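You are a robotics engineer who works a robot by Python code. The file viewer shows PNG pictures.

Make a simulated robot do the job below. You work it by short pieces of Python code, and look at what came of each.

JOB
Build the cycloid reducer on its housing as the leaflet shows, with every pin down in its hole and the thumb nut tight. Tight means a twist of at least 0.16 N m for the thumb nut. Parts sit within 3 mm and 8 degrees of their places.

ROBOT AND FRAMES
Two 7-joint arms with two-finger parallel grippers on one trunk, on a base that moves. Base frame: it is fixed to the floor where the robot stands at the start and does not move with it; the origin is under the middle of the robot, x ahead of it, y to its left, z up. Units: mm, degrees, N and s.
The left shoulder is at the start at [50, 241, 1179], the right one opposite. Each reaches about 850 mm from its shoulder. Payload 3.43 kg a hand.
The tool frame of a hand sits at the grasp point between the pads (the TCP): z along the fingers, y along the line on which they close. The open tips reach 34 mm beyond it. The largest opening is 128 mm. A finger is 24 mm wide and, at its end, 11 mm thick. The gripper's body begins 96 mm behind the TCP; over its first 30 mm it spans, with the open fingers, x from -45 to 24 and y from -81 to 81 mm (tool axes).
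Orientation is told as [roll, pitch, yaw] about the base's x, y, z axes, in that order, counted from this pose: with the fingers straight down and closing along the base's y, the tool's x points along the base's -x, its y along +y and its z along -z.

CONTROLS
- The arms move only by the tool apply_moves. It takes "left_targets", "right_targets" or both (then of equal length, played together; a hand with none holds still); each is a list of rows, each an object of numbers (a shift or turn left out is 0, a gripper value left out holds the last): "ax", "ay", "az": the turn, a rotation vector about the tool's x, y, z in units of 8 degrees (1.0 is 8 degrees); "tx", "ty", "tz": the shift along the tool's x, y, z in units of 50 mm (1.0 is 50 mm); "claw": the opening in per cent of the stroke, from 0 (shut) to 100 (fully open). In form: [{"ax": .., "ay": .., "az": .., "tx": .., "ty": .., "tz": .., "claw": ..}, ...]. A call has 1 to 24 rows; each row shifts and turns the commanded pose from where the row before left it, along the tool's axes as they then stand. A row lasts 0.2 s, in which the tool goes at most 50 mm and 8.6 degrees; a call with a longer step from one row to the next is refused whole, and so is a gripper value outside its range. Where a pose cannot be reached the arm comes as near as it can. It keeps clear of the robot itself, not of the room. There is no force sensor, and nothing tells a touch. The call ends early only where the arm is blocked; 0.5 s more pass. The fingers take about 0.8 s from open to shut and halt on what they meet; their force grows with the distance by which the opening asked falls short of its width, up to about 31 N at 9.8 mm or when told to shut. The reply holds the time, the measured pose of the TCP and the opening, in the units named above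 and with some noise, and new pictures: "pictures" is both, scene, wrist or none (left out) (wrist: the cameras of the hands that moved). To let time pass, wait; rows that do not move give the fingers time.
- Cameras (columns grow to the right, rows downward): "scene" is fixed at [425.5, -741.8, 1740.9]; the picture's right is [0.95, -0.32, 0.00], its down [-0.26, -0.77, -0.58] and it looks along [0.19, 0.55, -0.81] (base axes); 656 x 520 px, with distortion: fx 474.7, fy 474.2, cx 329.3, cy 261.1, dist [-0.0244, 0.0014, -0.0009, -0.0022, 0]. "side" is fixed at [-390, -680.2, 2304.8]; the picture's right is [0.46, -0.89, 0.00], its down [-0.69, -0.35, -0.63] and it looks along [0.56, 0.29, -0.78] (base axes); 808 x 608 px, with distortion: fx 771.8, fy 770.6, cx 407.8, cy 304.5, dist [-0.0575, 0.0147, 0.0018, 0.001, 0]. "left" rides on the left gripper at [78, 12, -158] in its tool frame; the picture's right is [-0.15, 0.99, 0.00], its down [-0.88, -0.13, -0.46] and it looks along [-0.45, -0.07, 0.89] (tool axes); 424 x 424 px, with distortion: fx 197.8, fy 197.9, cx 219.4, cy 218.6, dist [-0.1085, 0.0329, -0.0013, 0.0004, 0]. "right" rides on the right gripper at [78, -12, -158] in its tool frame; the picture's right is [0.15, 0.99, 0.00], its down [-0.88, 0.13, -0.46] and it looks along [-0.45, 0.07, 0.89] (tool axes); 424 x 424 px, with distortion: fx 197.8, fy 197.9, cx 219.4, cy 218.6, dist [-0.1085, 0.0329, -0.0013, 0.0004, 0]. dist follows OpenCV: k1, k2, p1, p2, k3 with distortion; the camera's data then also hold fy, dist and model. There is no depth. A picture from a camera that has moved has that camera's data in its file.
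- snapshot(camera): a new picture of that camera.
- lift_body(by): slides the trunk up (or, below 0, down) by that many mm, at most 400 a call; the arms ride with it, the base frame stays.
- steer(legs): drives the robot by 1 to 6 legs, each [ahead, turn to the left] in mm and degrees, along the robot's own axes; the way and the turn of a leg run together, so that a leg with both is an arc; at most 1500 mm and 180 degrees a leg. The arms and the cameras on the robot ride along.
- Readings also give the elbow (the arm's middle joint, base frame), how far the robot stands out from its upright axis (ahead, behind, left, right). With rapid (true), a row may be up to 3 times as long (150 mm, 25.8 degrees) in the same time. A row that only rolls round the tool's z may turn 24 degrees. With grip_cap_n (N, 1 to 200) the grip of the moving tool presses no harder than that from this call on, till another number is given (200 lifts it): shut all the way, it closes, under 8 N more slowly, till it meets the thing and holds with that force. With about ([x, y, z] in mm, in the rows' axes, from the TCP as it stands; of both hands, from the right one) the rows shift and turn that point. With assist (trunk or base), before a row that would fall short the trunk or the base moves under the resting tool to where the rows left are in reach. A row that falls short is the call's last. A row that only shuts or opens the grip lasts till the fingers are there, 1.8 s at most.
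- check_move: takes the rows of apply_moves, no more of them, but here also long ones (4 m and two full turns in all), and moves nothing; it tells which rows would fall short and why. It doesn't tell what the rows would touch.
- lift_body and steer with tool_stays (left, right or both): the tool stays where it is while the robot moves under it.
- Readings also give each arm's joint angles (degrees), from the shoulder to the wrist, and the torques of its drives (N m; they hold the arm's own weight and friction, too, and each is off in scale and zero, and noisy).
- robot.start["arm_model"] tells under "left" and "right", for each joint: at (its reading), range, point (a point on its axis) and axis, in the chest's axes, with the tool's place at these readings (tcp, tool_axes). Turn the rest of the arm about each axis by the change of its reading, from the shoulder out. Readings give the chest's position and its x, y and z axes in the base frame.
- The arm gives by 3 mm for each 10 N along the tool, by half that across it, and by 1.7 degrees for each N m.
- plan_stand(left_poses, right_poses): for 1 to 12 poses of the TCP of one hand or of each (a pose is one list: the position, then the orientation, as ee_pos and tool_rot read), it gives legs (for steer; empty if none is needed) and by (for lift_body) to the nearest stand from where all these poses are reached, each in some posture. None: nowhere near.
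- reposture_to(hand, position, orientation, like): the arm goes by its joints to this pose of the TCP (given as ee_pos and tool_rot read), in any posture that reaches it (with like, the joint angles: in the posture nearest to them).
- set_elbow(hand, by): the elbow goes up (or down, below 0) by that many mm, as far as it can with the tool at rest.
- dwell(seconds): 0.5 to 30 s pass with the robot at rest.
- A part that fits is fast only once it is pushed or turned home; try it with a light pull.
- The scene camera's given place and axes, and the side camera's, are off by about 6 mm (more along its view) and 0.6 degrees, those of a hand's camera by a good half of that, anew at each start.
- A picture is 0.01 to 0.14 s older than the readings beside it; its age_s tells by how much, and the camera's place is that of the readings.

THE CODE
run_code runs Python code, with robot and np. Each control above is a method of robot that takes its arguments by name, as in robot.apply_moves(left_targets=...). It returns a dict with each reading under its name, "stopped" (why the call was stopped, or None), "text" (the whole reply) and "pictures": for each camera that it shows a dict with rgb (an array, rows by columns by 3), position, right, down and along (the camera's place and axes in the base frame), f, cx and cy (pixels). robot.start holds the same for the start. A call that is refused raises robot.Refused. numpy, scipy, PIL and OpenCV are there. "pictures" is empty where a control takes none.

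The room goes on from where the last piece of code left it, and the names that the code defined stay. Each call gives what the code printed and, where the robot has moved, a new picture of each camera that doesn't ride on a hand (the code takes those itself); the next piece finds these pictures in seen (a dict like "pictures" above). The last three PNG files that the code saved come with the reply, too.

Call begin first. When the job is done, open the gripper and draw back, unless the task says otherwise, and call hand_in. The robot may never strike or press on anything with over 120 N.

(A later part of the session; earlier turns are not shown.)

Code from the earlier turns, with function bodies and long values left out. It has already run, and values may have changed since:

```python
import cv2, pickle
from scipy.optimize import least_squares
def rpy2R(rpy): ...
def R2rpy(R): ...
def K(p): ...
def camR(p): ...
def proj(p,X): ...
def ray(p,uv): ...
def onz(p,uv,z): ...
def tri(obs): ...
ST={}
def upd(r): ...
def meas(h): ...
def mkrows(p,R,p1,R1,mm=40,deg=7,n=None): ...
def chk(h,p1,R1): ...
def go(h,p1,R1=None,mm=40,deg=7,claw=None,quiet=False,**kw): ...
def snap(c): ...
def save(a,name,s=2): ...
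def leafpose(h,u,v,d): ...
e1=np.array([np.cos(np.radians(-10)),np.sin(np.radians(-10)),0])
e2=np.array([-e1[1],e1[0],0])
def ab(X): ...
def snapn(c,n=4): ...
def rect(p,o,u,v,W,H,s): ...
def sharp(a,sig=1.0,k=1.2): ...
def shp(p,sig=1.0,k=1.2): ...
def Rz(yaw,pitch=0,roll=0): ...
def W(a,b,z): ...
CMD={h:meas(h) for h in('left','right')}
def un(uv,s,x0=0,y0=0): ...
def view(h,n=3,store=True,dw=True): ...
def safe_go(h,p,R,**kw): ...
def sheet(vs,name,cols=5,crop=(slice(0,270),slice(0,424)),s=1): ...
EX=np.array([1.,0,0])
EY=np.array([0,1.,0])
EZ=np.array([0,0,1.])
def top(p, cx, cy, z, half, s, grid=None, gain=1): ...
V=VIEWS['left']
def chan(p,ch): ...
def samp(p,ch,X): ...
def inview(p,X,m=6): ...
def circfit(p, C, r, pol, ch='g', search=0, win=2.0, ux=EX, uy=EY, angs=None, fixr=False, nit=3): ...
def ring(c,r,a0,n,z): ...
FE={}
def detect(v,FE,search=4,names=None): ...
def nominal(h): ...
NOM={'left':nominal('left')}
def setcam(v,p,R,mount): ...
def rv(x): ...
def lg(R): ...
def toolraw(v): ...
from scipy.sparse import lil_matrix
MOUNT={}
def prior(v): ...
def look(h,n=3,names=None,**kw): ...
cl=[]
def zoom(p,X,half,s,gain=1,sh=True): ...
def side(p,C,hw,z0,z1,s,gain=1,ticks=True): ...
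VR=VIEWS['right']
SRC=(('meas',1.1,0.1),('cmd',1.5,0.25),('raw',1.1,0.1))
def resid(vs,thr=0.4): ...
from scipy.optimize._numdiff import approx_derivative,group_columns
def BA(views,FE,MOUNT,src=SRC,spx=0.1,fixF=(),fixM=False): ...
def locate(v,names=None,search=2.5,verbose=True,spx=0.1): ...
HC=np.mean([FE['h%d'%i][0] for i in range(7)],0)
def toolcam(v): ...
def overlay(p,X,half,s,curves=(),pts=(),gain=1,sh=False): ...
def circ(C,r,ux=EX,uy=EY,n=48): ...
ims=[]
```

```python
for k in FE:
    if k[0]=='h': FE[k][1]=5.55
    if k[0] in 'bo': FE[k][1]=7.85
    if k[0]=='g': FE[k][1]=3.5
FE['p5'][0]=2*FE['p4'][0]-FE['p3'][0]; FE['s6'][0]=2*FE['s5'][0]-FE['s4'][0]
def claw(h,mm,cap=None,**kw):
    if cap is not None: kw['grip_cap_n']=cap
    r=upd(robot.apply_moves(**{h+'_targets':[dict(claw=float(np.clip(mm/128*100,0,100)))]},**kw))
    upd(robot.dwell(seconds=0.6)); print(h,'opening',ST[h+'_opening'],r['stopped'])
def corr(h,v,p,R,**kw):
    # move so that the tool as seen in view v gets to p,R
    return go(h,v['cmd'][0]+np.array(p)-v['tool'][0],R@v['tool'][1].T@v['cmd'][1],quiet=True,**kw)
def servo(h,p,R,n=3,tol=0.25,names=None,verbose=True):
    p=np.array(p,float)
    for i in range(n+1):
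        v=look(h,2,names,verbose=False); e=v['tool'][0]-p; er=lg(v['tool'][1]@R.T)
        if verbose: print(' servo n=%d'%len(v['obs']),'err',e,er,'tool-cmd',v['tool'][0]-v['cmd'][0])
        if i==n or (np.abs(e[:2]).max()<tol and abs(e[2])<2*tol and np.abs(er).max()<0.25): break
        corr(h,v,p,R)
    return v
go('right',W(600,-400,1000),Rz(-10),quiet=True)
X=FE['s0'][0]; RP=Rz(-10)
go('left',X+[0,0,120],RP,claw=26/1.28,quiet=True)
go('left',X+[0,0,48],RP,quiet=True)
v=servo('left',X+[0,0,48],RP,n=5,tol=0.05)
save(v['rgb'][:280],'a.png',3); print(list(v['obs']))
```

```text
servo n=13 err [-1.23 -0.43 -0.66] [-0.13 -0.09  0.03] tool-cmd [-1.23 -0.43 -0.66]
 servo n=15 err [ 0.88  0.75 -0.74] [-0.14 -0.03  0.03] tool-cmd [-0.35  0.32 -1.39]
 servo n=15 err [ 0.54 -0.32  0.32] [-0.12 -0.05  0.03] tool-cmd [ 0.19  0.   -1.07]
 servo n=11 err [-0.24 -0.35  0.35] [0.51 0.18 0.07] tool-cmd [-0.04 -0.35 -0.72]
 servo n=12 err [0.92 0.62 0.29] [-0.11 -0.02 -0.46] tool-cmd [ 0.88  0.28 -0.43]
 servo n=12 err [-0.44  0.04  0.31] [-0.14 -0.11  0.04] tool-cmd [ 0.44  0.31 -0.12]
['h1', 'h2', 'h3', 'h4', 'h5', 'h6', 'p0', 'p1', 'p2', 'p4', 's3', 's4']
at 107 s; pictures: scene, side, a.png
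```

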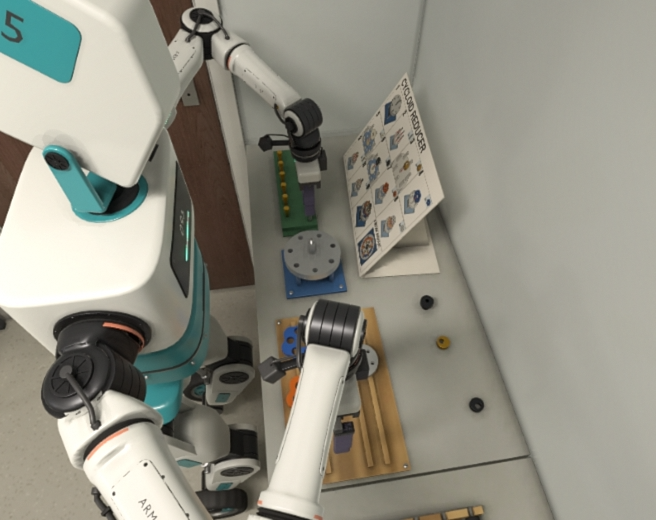

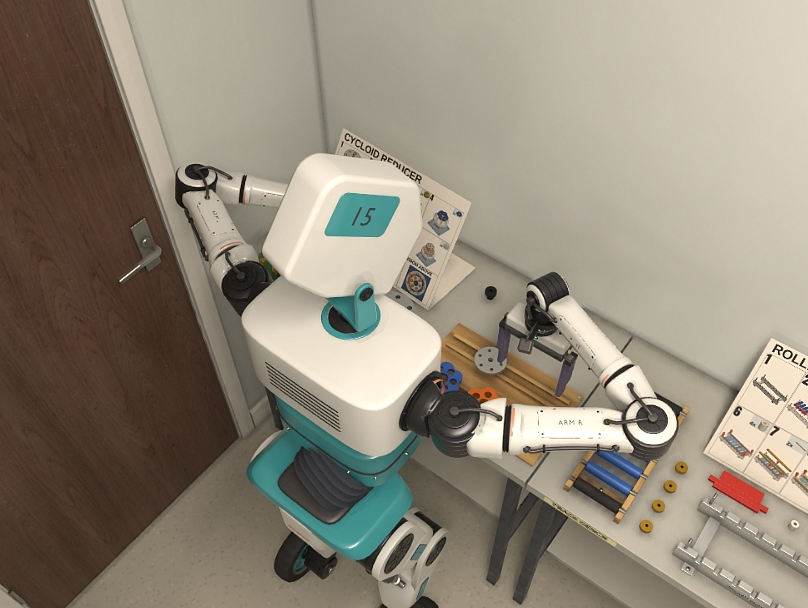

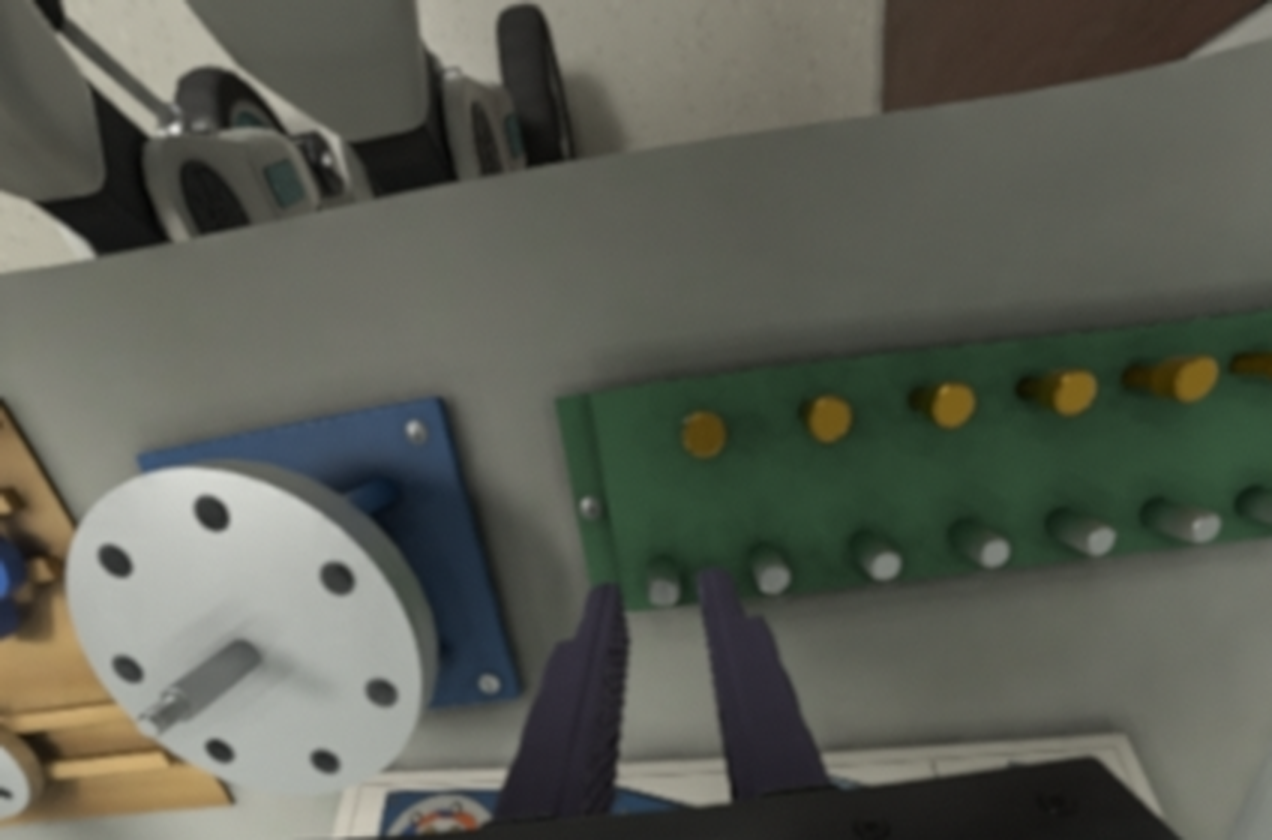

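```python
def path(h,pts,R=None,mm=40,**kw):
    p,Rc=CMD[h]; rows=[]
    if R is None: R=Rc
    for q in pts:
        m=mm
        if isinstance(q,tuple): q,m=q
        q=np.array(q,float); rows+=mkrows(p,Rc,q,R,m); p,Rc=q,R
    for i in range(0,len(rows),24):
        r=upd(robot.apply_moves(**{h+'_targets':rows[i:i+24]},**kw))
        if r['stopped']: break
    CMD[h]=(p,R)
    if r['stopped']: print('STOPPED',r['stopped'],r['text']); CMD[h]=meas(h)
    return r
T=X+[0,0,48]; c=T.copy()
for i in range(7):
    path('left',[c+[0,0,15],c+[0,0,15],(c,5)],RP)
    v=look('left',2,verbose=False); e=v['tool'][0]-T
    print(e,lg(v['tool'][1]@RP.T),'tool-cmd',v['tool'][0]-c,'tool-meas',v['tool'][0]-v['meas'][0],v['q'])
    if i>=2: c=c-e*0.7
```

```text
[ 1.55  0.47 -0.72] [-0.13 -0.03  0.02] tool-cmd [ 1.55  0.47 -0.72] tool-meas [-0.3  -0.15 -0.81] [ 102.7   69.3 -114.9  123.4  -93.5   76.6 -126. ]
[ 1.01 -0.14 -0.41] [-0.12 -0.03  0.03] tool-cmd [ 1.01 -0.14 -0.41] tool-meas [ 1.06 -0.96 -0.8 ] [ 102.2   69.4 -114.3  123.5  -93.6   76.8 -125.9]
[ 0.3   0.32 -0.25] [-0.15 -0.06  0.02] tool-cmd [ 0.3   0.32 -0.25] tool-meas [ 0.65 -0.9  -0.44] [ 101.7   69.6 -113.7  123.7  -93.7   77.1 -125.9]
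[0.09 0.37 0.2 ] [-0.13 -0.09  0.03] tool-cmd [0.3  0.6  0.03] tool-meas [ 0.54 -0.95 -0.39] [ 101.1   69.5 -113.9  123.6  -94.3   76.5 -125.8]
[-0.15 -0.67 -0.71] [-0.14 -0.05  0.03] tool-cmd [ 0.13 -0.18 -0.74] tool-meas [ 1.01 -0.39 -1.5 ] [ 100.5   69.4 -113.4  123.6  -94.5   76.6 -125.5]
[0.38 0.22 0.04] [-0.12 -0.02  0.02] tool-cmd [ 0.55  0.24 -0.49] tool-meas [ 0.74 -0.2  -0.86] [ 100.1   69.6 -112.7  123.5  -94.5   76.9 -125.8]
[ 0.66 -0.05 -0.52] [-0.13 -0.01  0.02] tool-cmd [ 1.1   0.12 -1.02] tool-meas [ 1.71  0.33 -0.81] [  99.5   69.6 -112.2  123.4  -94.6   77.  -125.8]
at 120 s; pictures: scene, side
```

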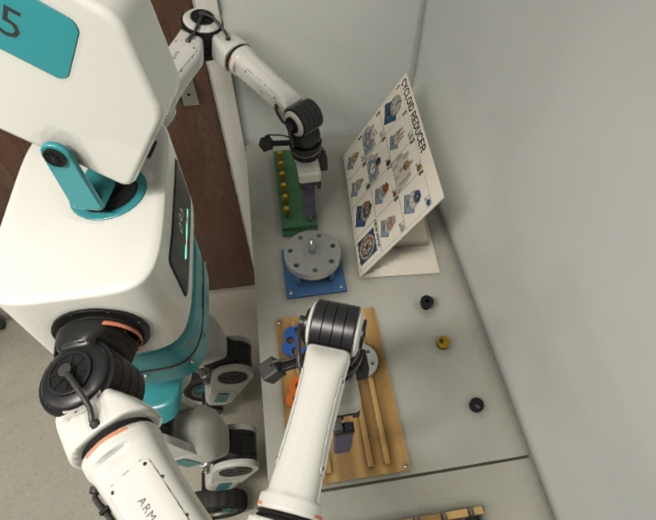

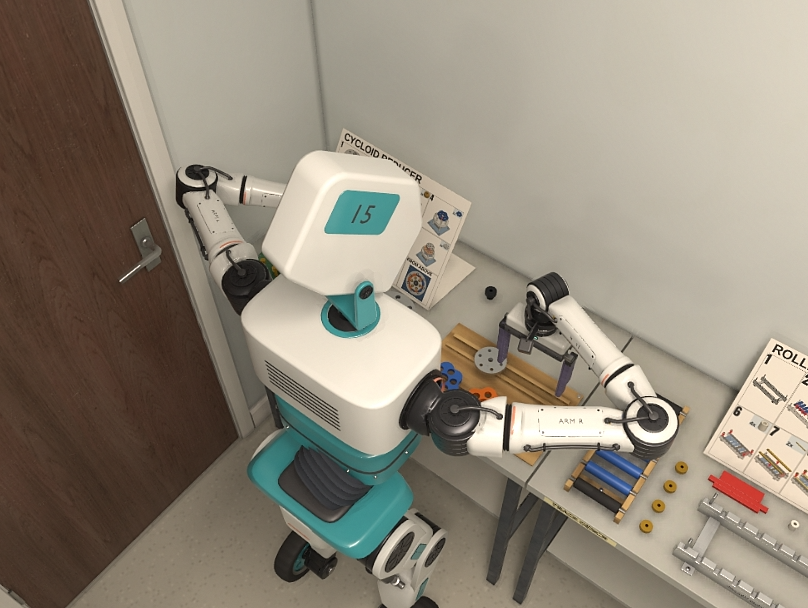

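```python
def elbow_guard():
    E=ab(np.array(ST['left_elbow']))[0]
    if E[1]>300 and E[2]<1190:
        r=upd(robot.set_elbow(hand='left',by=float(1260-E[2]))); print('elbow',E,'->',ab(np.array(ST['left_elbow']))[0],r['stopped'])
print(ab(np.array(ST['left_elbow']))); elbow_guard()
T=X+[0,0,16]
go('left',T+[-0.5,0,0.5],RP,mm=12,quiet=True)
v=servo('left',T,RP,n=2,tol=0.5)
claw('left',0,cap=25)
v1=look('left')
go('left',CMD['left'][0]+[0,0,25],mm=8,quiet=True)
v2=look('left')
go('left',CMD['left'][0]+[0,0,70],quiet=True)
v3=look('left'); print(ST['left_opening'])
sheet([zoom(toolcam(q),[0,0,40],30,7,1.3) for q in (v,v1,v2,v3)],'a.png',4)
```

```text
[[ 436.5   363.01 1193.7 ]]
 servo n=7 err [-0.34  0.09 -0.18] [-0.14 -0.06  0.03] tool-cmd [ 0.16  0.09 -0.68]
left opening 10.9 None
loc n=9 rms 0.07 tool [636.29  25.81 859.35] -cmd [ 0.14  0.13 -0.75] [-0.14 -0.06  0.03] -prior [-0.08  0.65  0.  ]
loc n=11 rms 0.10 tool [637.17  26.01 884.76] -cmd [ 1.01  0.33 -0.35] [-0.13 -0.09  0.03] -prior [ 0.14  0.78 -0.18]
loc n=24 rms 0.11 tool [635.96  24.65 954.53] -cmd [-0.19 -1.03 -0.57] [-0.12 -0.07  0.03] -prior [-0.53 -0.39  0.11]
10.9
at 126 s; pictures: scene, side, a.png
```

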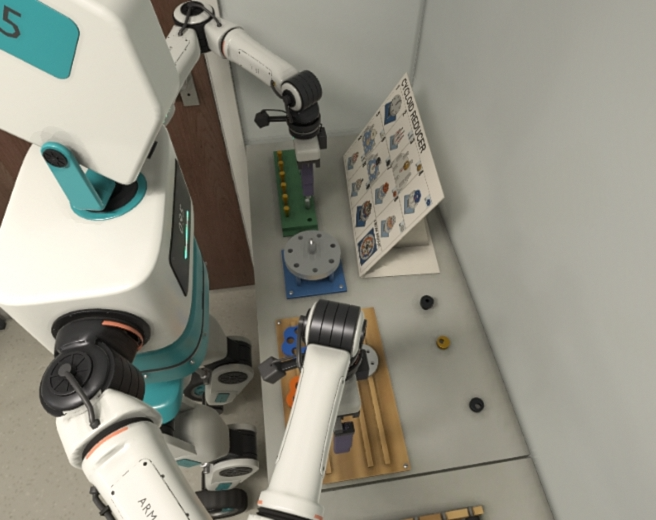

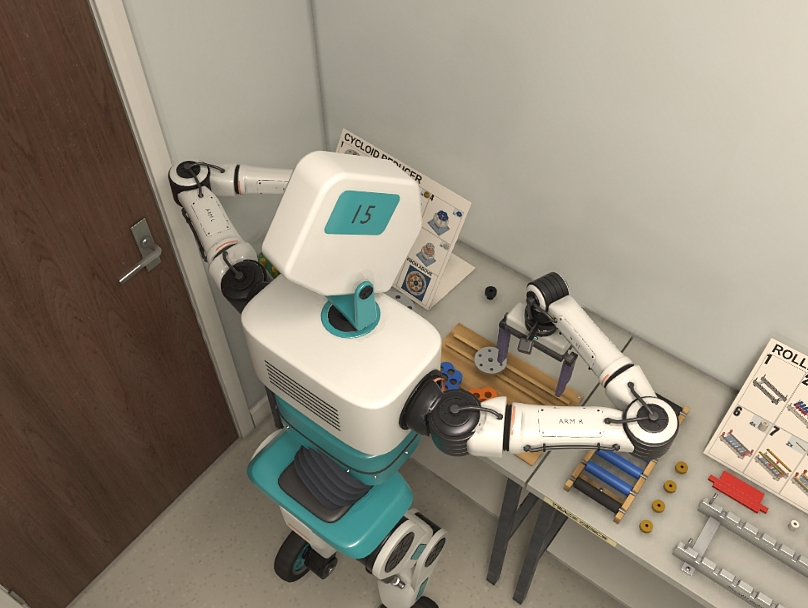

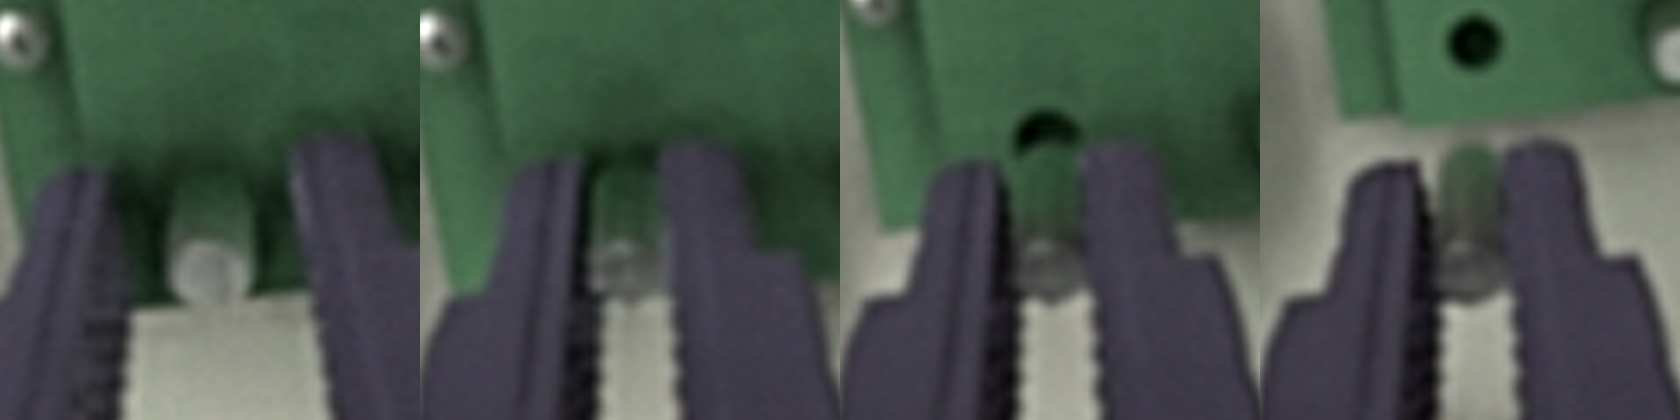

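```python
def Rview(d,xhint,off=12):
    d=np.array(d,float); d/=np.linalg.norm(d); x=np.array(xhint,float); x-=d*(x@d); x/=np.linalg.norm(x)
    o=np.radians(off); z=d*np.cos(o)-x*np.sin(o); x2=x*np.cos(o)+d*np.sin(o)
    return np.c_[x2,np.cross(z,x2),z]
def obs_pose(h,target,d,xhint,dist,off=10):
    R=Rview(d,xhint,off); d=np.array(d,float)/np.linalg.norm(d)
    return np.array(target)-d*dist-R@MOUNT[h][0],R
def chkpath(h,poses):
    p,R=CMD[h]; rows=[]
    for p1,R1 in poses: rows+=mkrows(p,R,p1,R1,n=24//len(poses)); p,R=np.array(p1,float),R1
    return robot.check_move(**{h+'_targets':rows})['text']
tg=HC+[0,0,20]
pO,RO=obs_pose('right',tg,e2*np.cos(np.radians(20))-EZ*np.sin(np.radians(20)),e1,200)
print(ab(pO),R2rpy(RO),'tip',ab(pO+RO[:,2]*34),'wrist',ab(pO-RO[:,2]*236))
way=[(W(580,-330,1020),Rz(-100)),(W(560,-300,1020),Rz(-180)),(pO+W(0,-80,60),RO),(pO,RO)]
print(chkpath('right',way))
pO2,RO2=obs_pose('right',tg,e2*np.cos(np.radians(20))-EZ*np.sin(np.radians(20)),-e1,200)
print(ab(pO2),R2rpy(RO2),'tip',ab(pO2+RO2[:,2]*34),'wrist',ab(pO2-RO2[:,2]*236))
print(chkpath('right',[(pO2+W(0,-80,60),RO2),(pO2,RO2)]))
```

```text
[[509.95 -68.41 905.51]] [-70.28  -3.4  179.41] tip [[504.04 -36.94 894.06]] wrist [[ 550.93 -286.81  985.  ]]
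every row is in reach
[[711.84 -61.46 924.61]] [ 70.28  -3.4  -19.41] tip [[717.75 -29.99 913.15]] wrist [[ 670.86 -279.86 1004.1 ]]
every row is in reach
at 126 s; pictures: scene, side
```

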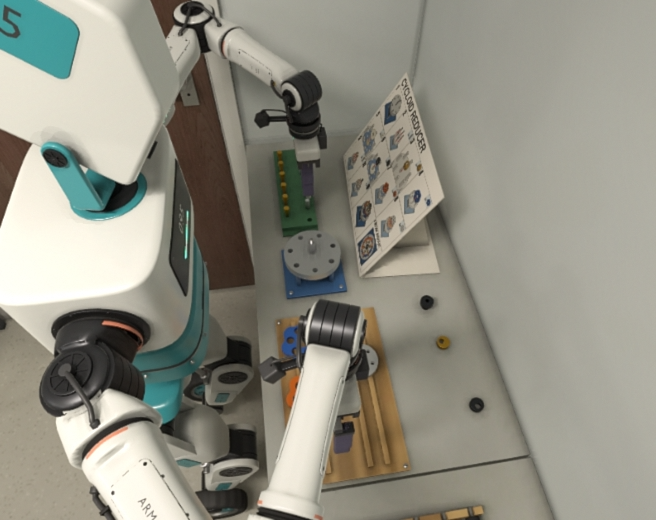

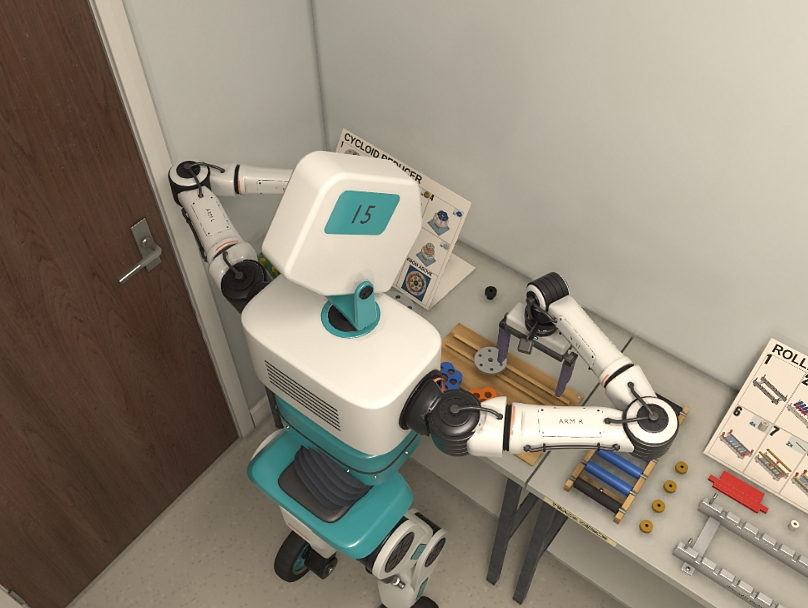

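```python
claw('right',4)
for p,R in way:
    if not safe_go('right',p,R,quiet=True): break
print(ST['right_joint angles'],ab(np.array(ST['right_elbow'])),ST['right_ee_pos'],ST['right_tool_rot'])
Hh=FE['h0'][0]
print(chk('left',Hh+[0,0,85],RP))
safe_go('left',Hh+[0,0,85],RP,quiet=True)
vl=look('left'); vr=look('right')
save(np.hstack([vl['rgb'],np.rot90(vr['rgb'],-1)]),'a.png',2)
```

```text
right opening 3.2 None
[63.4, 36.7, -102.7, 121.1, -71.1, 12.8, 38.2] [[ 531.18 -573.07 1057.4 ]] [489.1, -152.8, 906.5] [-70.5, -3.6, 179.4]
every row is in reach
loc n=24 rms 0.06 tool [ 650.68 -118.32  960.4 ] -cmd [ 1.2  -2.24 -0.37] [-0.13 -0.08  0.02] -prior [-0.28 -0.81 -0.34]
loc n=6 rms 0.08 tool [ 490.17 -154.42  906.11] -cmd [-0.16  1.5   0.59] [ 0.04  0.11 -0.02] -prior [0.18 0.21 0.16]
at 140 s; pictures: scene, side, a.png
```

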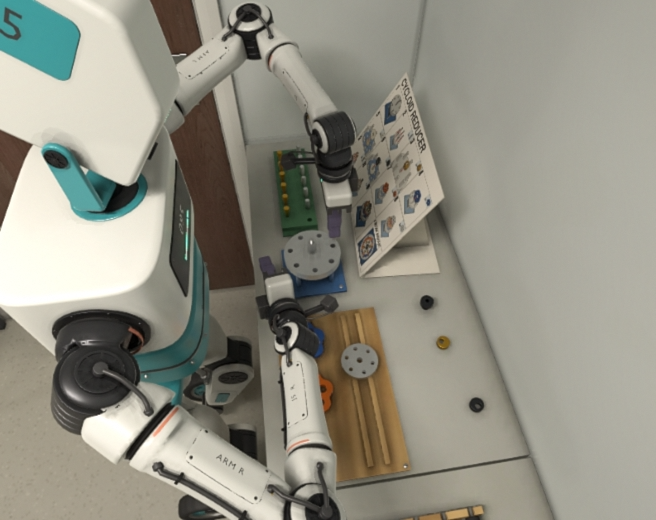

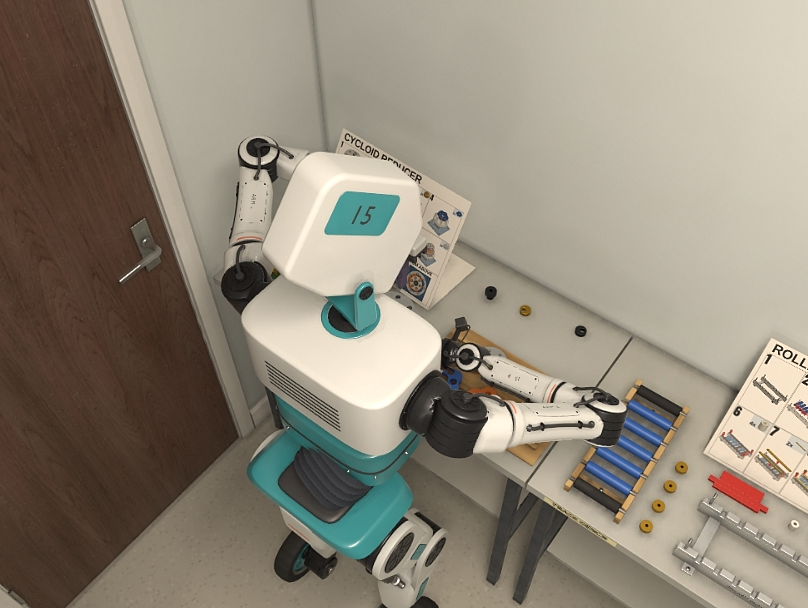

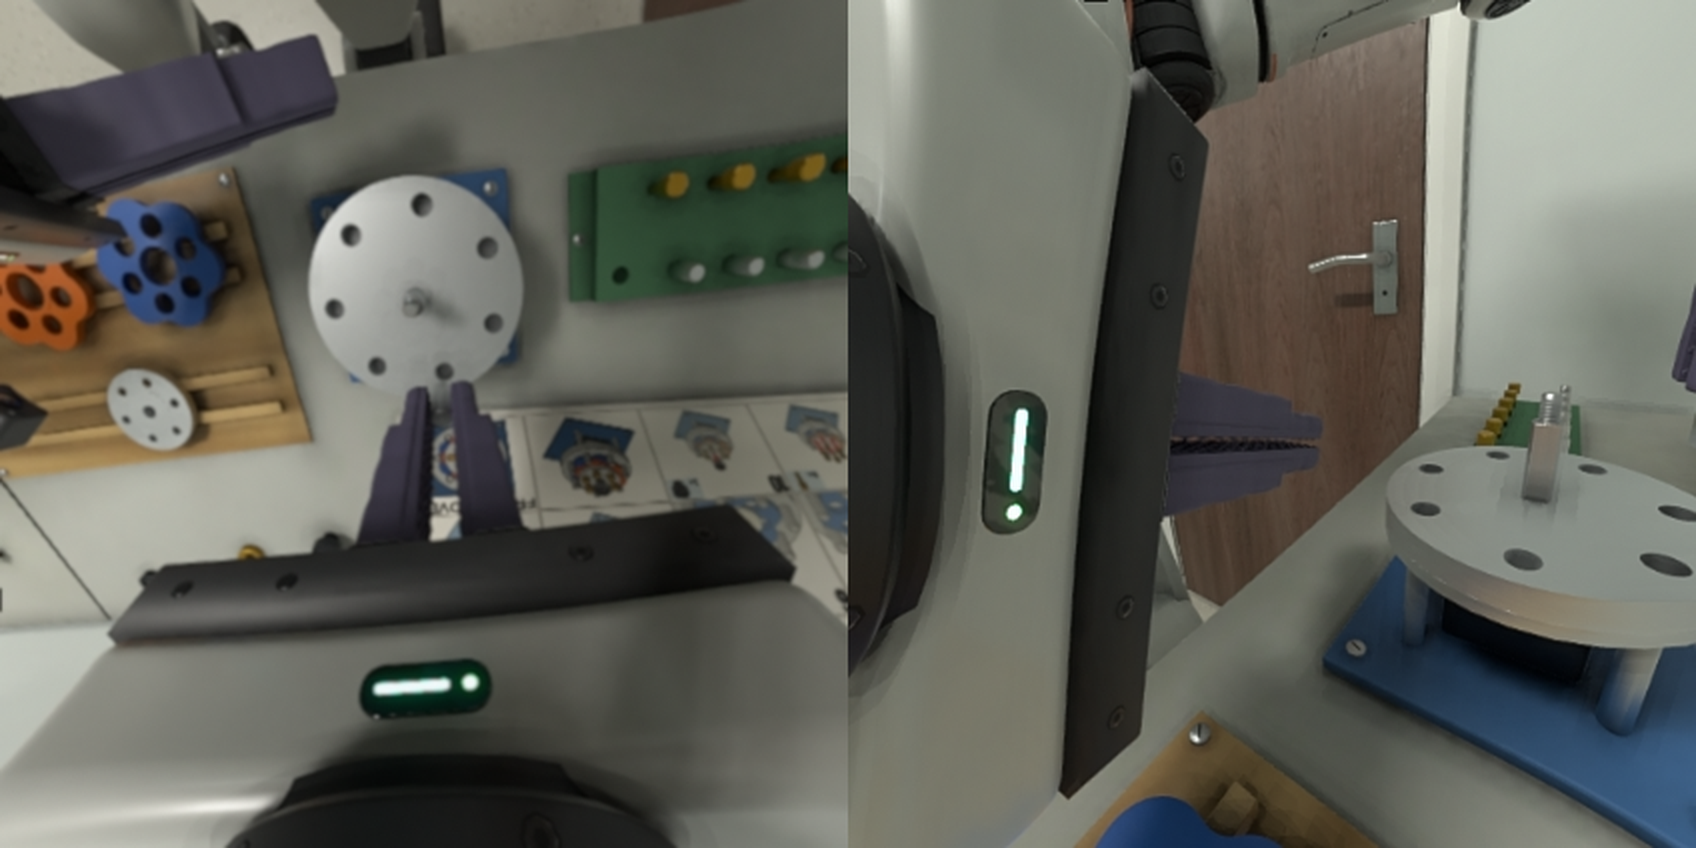

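```python
pO=pO+W(22,-25,8); safe_go('right',pO,RO,quiet=True)
vl=look('left'); vr=look('right')
def vside(v,C,hw,z0,z1,s,curves=(),gain=1):
    # rectified view on the vertical plane through C facing the camera
    C=np.array(C,float); d=C-v['position']; d[2]=0; d/=np.linalg.norm(d); u=np.cross(d,EZ)
    im=np.ascontiguousarray(np.clip(rect(v,np.array([C[0],C[1],z1])-u*hw,u,-EZ,2*hw,z1-z0,s)*gain,0,255).astype(np.uint8))
    for z in np.arange(np.ceil(z0/5)*5,z1,5):
        y=int((z1-z)*s); cv2.line(im,(0,y),(10,y),(255,255,0),1); cv2.putText(im,str(int(z)),(12,y+4),0,0.4,(255,255,0),1)
    for x in np.arange(-np.floor(hw/5)*5,hw,5): cv2.line(im,(int((x+hw)*s),0),(int((x+hw)*s),14 if x==0 else 7),(255,255,0),1)
    cols=[(255,0,0),(0,255,0),(0,200,255),(255,255,0),(255,0,255)]
    for i,Y in enumerate(curves):
        D=Y-v['position']; Q=v['position']+D*(((C-v['position'])@d)/(D@d))[:,None]
        P=np.c_[((Q-C)@u+hw)*s-.5,(z1-Q[:,2])*s-.5]
        cv2.polylines(im,[np.round(P*16).astype(np.int32)],False,cols[i%5],1,cv2.LINE_AA,4)
    return im
t=vl['tool'][0]
save(np.hstack([vside(vr,t,25,865,945,11,[circ(Hh,6)]),vside(vr,HC,25,865,945,11,[circ(HC,6)])]),'a.png',1)
```

```text
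loc n=22 rms 0.06 tool [ 650.74 -118.23  960.46] -cmd [ 1.25 -2.15 -0.31] [-0.12 -0.1   0.02] -prior [-0.13 -0.96 -0.35]
loc n=6 rms 0.10 tool [ 507.25 -183.21  914.01] -cmd [-0.4   1.15  0.5 ] [ 0.06  0.13 -0.08] -prior [ 0.22 -0.07 -0.36]
at 142 s; pictures: scene, side, a.png
```

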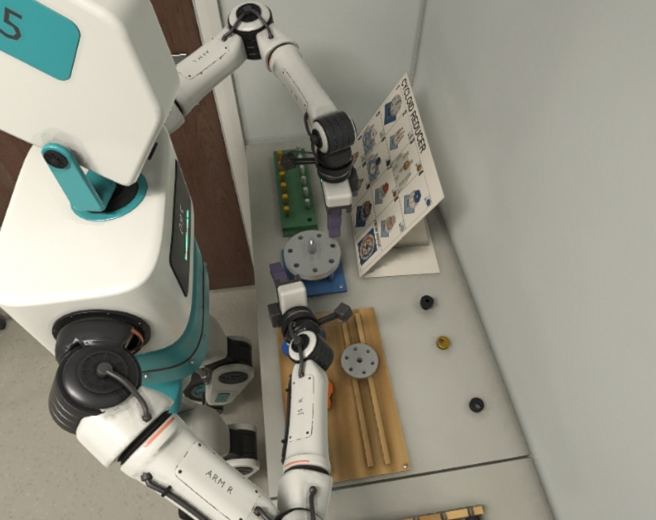

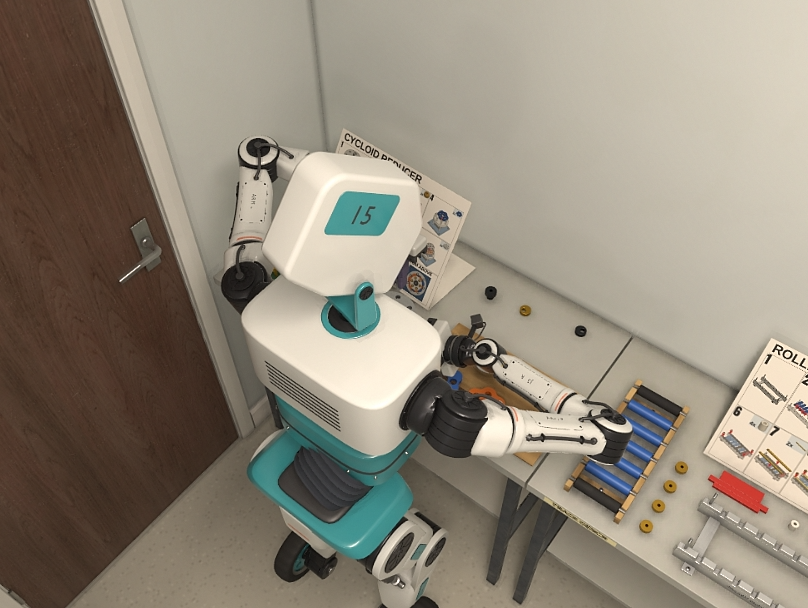

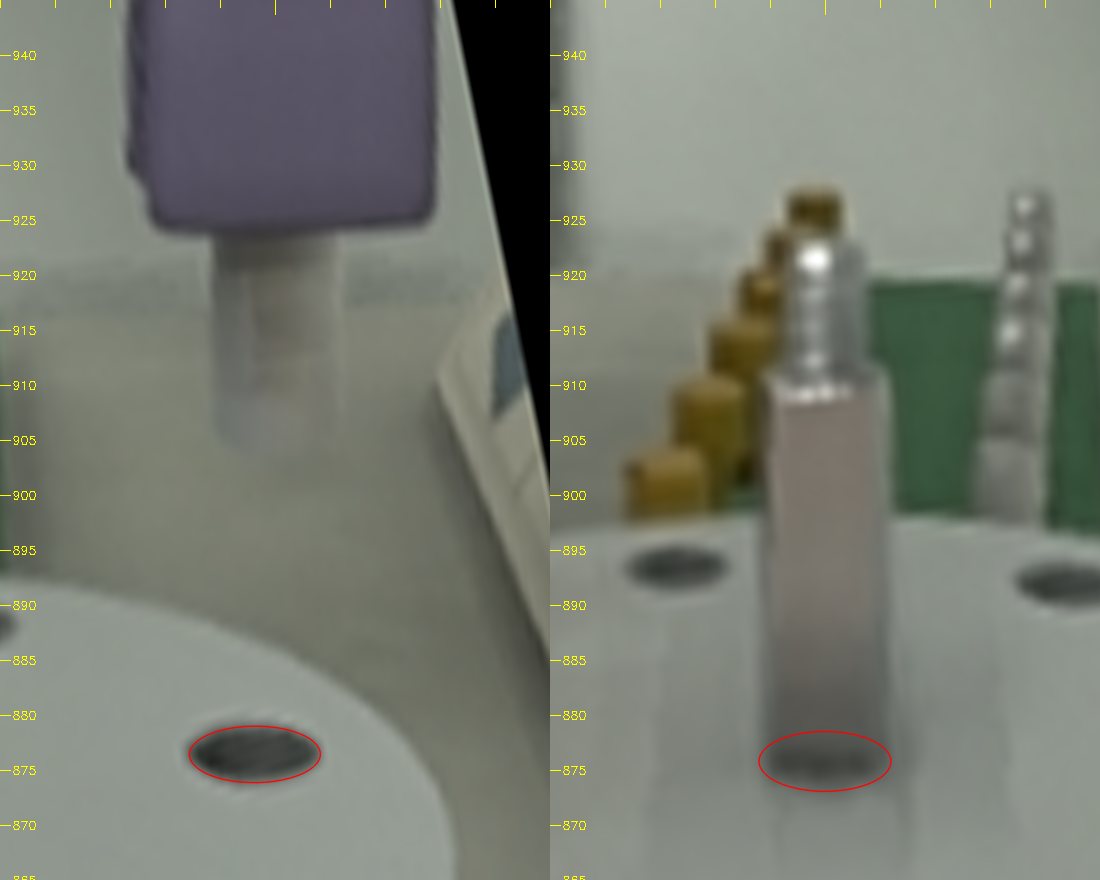

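```python
del FE['s0']
ZH=HC[2]
def servo(h,p,R,n=3,tol=0.25,names=None,verbose=True,gain=0.8,ztol=0.7):
    p=np.array(p,float)
    for i in range(n+1):
        v=look(h,2,names,verbose=False); e=v['tool'][0]-p; er=lg(v['tool'][1]@R.T)
        done=np.linalg.norm(e[:2])<tol and abs(e[2])<ztol
        if verbose and (done or i==n or verbose>1): print(' servo it%d n=%d'%(i,len(v['obs'])),'err',e,er,'tool-cmd',v['tool'][0]-v['cmd'][0])
        if i==n or done: break
        g=1 if np.linalg.norm(e)>1.2 else gain
        go(h,CMD[h][0]-e*g,CMD[h][1],quiet=True)
    return v
T=np.array([Hh[0],Hh[1],ZH+56+2.5])
corr('left',vl,T+[0,0,3],RP,mm=15)
v=servo('left',T,RP,n=8,tol=0.3,verbose=2)
ims=[];iml=[]
def both(C):
    vl=look('left',2); vr=look('right',2,verbose=False)
    ims.append(vside(vr,C,18,865,925,10,[circ(C,6.2)],1.3)); iml.append(zoom(toolcam(vl),[0,0,40],22,360/44,1.3)); return vl
both(Hh)
go('left',CMD['left'][0]-[0,0,6],mm=2,quiet=True); both(Hh)
save(np.vstack([np.hstack(ims),np.hstack(iml)]),'a.png',1)
```

```text
servo it0 n=19 err [-0.49  1.16  1.8 ] [-0.12 -0.11  0.02] tool-cmd [ 0.76 -0.99 -1.51]
 servo it1 n=20 err [ 0.13 -0.17  0.61] [-0.13 -0.08 -0.  ] tool-cmd [ 0.89 -1.16 -0.9 ]
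loc n=20 rms 0.06 tool [ 649.64 -116.17  935.06] -cmd [ 0.92 -1.07 -0.81] [-0.24 -0.18  0.03] -prior [ 0.13  0.09 -0.43]
loc n=20 rms 0.07 tool [ 649.52 -116.02  929.02] -cmd [ 0.8  -0.92 -0.84] [-0.3  -0.14  0.02] -prior [ 0.07 -0.02  0.36]
at 147 s; pictures: scene, side, a.png
```

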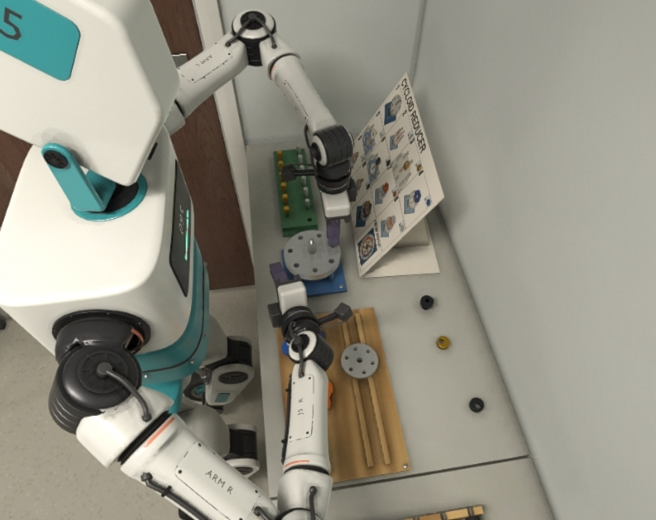

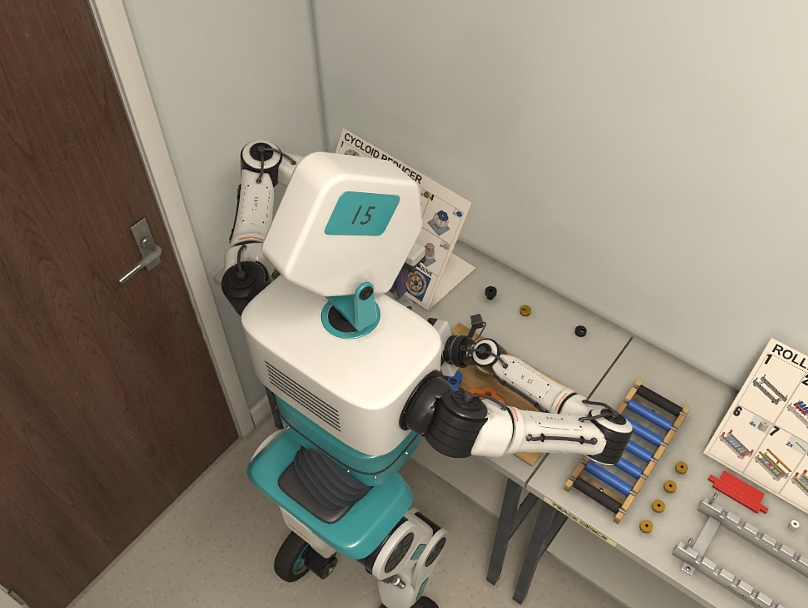

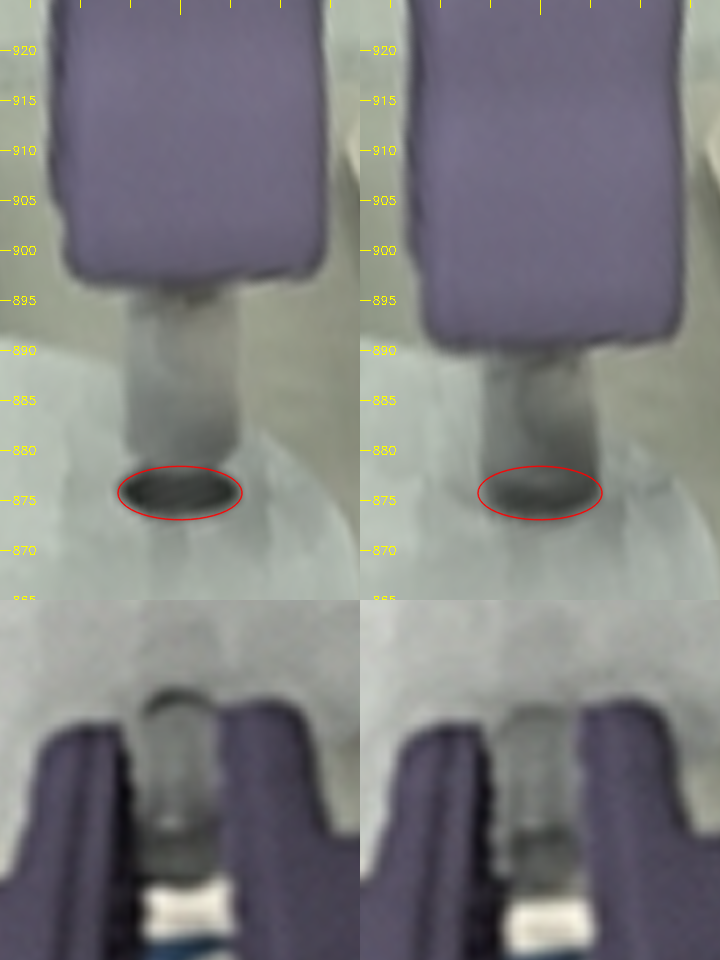

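```python
ims=[];iml=[]
for dz in (5,3,2):
    go('left',CMD['left'][0]-[0,0,dz],mm=2,quiet=True); v=both(Hh); print(ST['left_joint torques'],'depth',ZH+56-v['tool'][0][2])
save(np.vstack([np.hstack(ims),np.hstack(iml)]),'a.png',1)
```

```text
loc n=19 rms 0.06 tool [ 649.04 -115.94  924.57] -cmd [ 0.33 -0.85 -0.3 ] [-0.35 -0.33  0.03] -prior [-0.03  0.33  0.05]
[11.88, 0.97, 7.04, -0.02, 0.74, 0.57, 0.13] depth 7.286842347774609
loc n=20 rms 0.07 tool [ 649.44 -116.06  920.95] -cmd [ 0.72 -0.96 -0.92] [-0.15 -0.03 -0.01] -prior [ 0.17 -0.14 -0.48]
[12.09, 1.68, 6.68, -0.53, 0.31, 0.91, 0.14] depth 10.908078925368159
loc n=20 rms 0.06 tool [ 649.43 -116.07  919.45] -cmd [ 0.71 -0.97 -0.42] [-0.15 -0.04  0.  ] -prior [-0.57 -0.72  0.04]
[11.59, 1.28, 5.88, -0.59, 0.23, 0.78, 0.11] depth 12.408641294388758
at 152 s; pictures: scene, side, a.png
```

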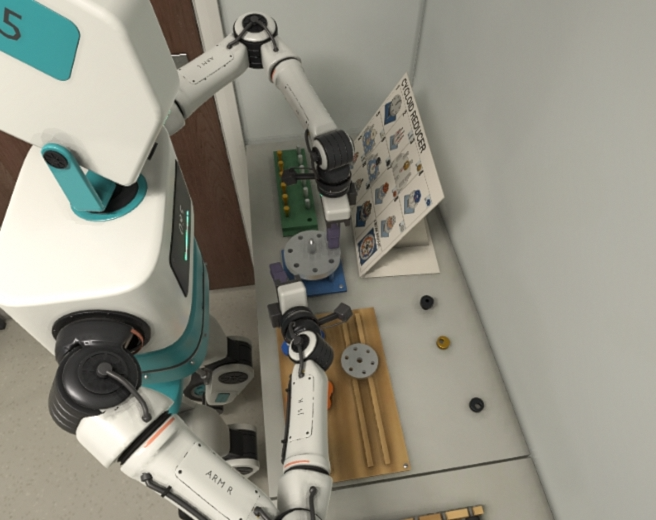

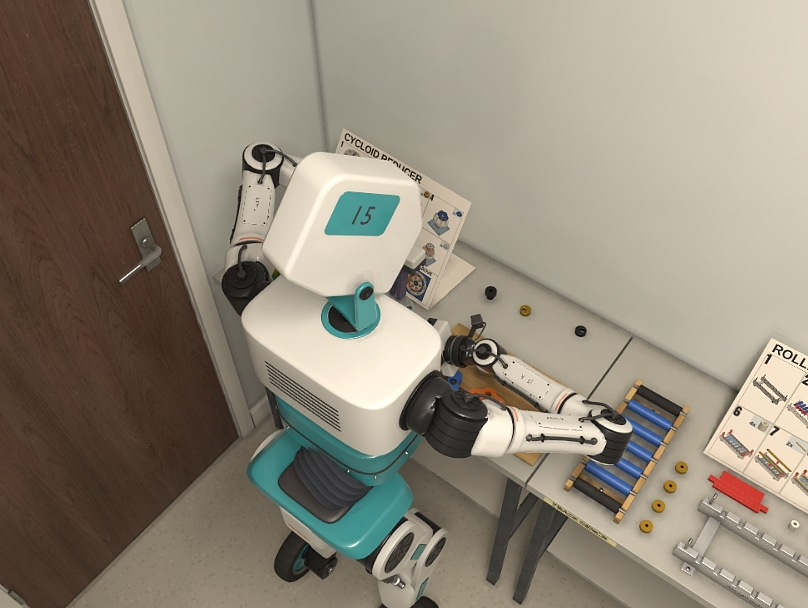

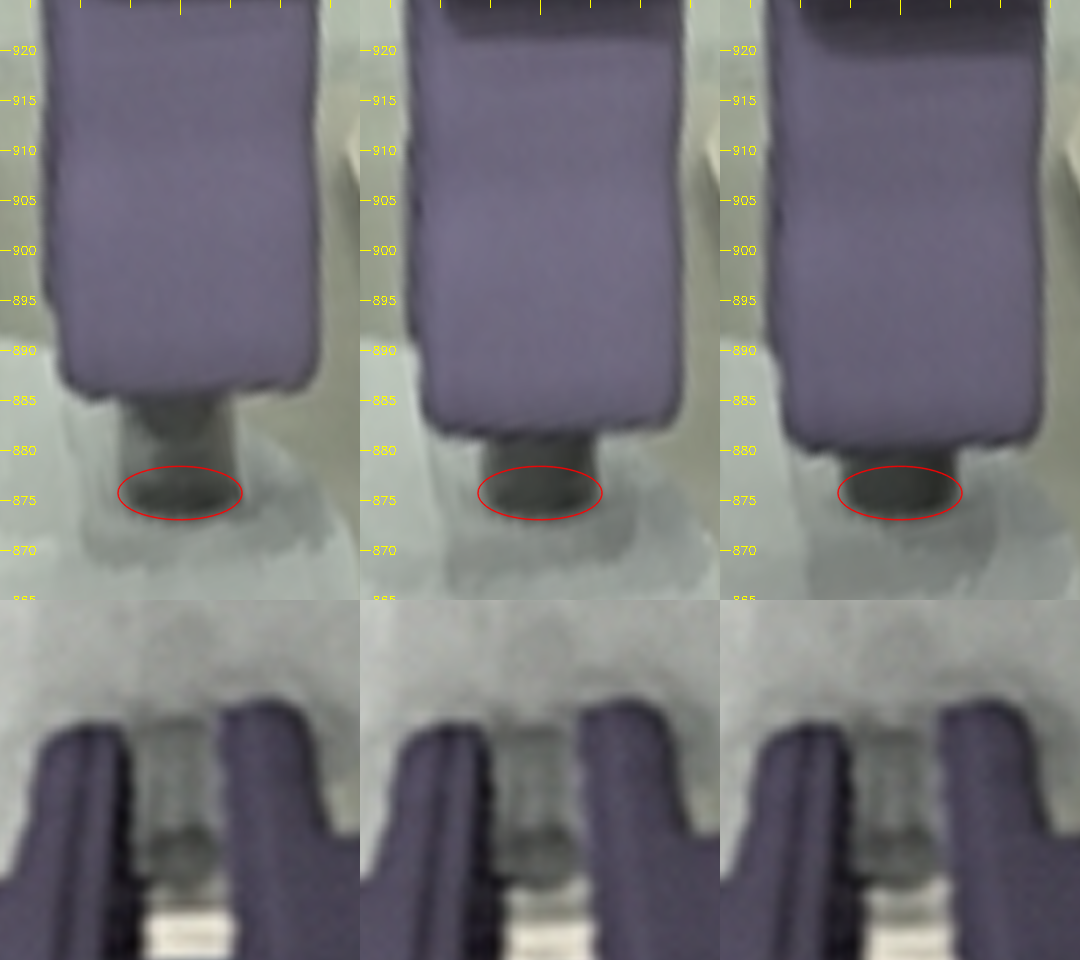

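```python
go('left',CMD['left'][0]-[0,0,2],mm=2,quiet=True); v=look('left',2); print(ST['left_joint torques'],'depth',ZH+56-v['tool'][0][2])
go('left',CMD['left'][0]+[0,0,1.5],mm=2,quiet=True)
claw('left',26)
go('left',CMD['left'][0]+[0,0,55],mm=15,quiet=True)
vl=look('left'); vr=look('right')
save(np.hstack([vside(vr,Hh,18,865,925,10,[circ(Hh+[0,0,28],6)],1.3),overlay(vl,Hh+[0,0,20],30,10,[circ(Hh+[0,0,28],6)])]),'a.png',1)
```

```text
loc n=20 rms 0.07 tool [ 649.33 -115.89  919.37] -cmd [ 0.61 -0.79  1.5 ] [-0.32 -0.16 -0.01] -prior [-0.07 -0.73  0.12]
[10.11, 1.66, 4.24, -0.36, 0.3, 1.18, 0.1] depth 12.486508221799113
left opening 25.5 None
loc n=22 rms 0.05 tool [ 649.16 -114.74  973.65] -cmd [ 0.45  0.35 -0.71] [-0.2  -0.17  0.02] -prior [-0.45  0.16 -0.27]
loc n=5 rms 0.09 tool [ 507.28 -183.22  914.  ] -cmd [-0.37  1.14  0.49] [ 0.07  0.11 -0.06] -prior [ 0.24 -0.08 -0.43]
at 157 s; pictures: scene, side, a.png
```

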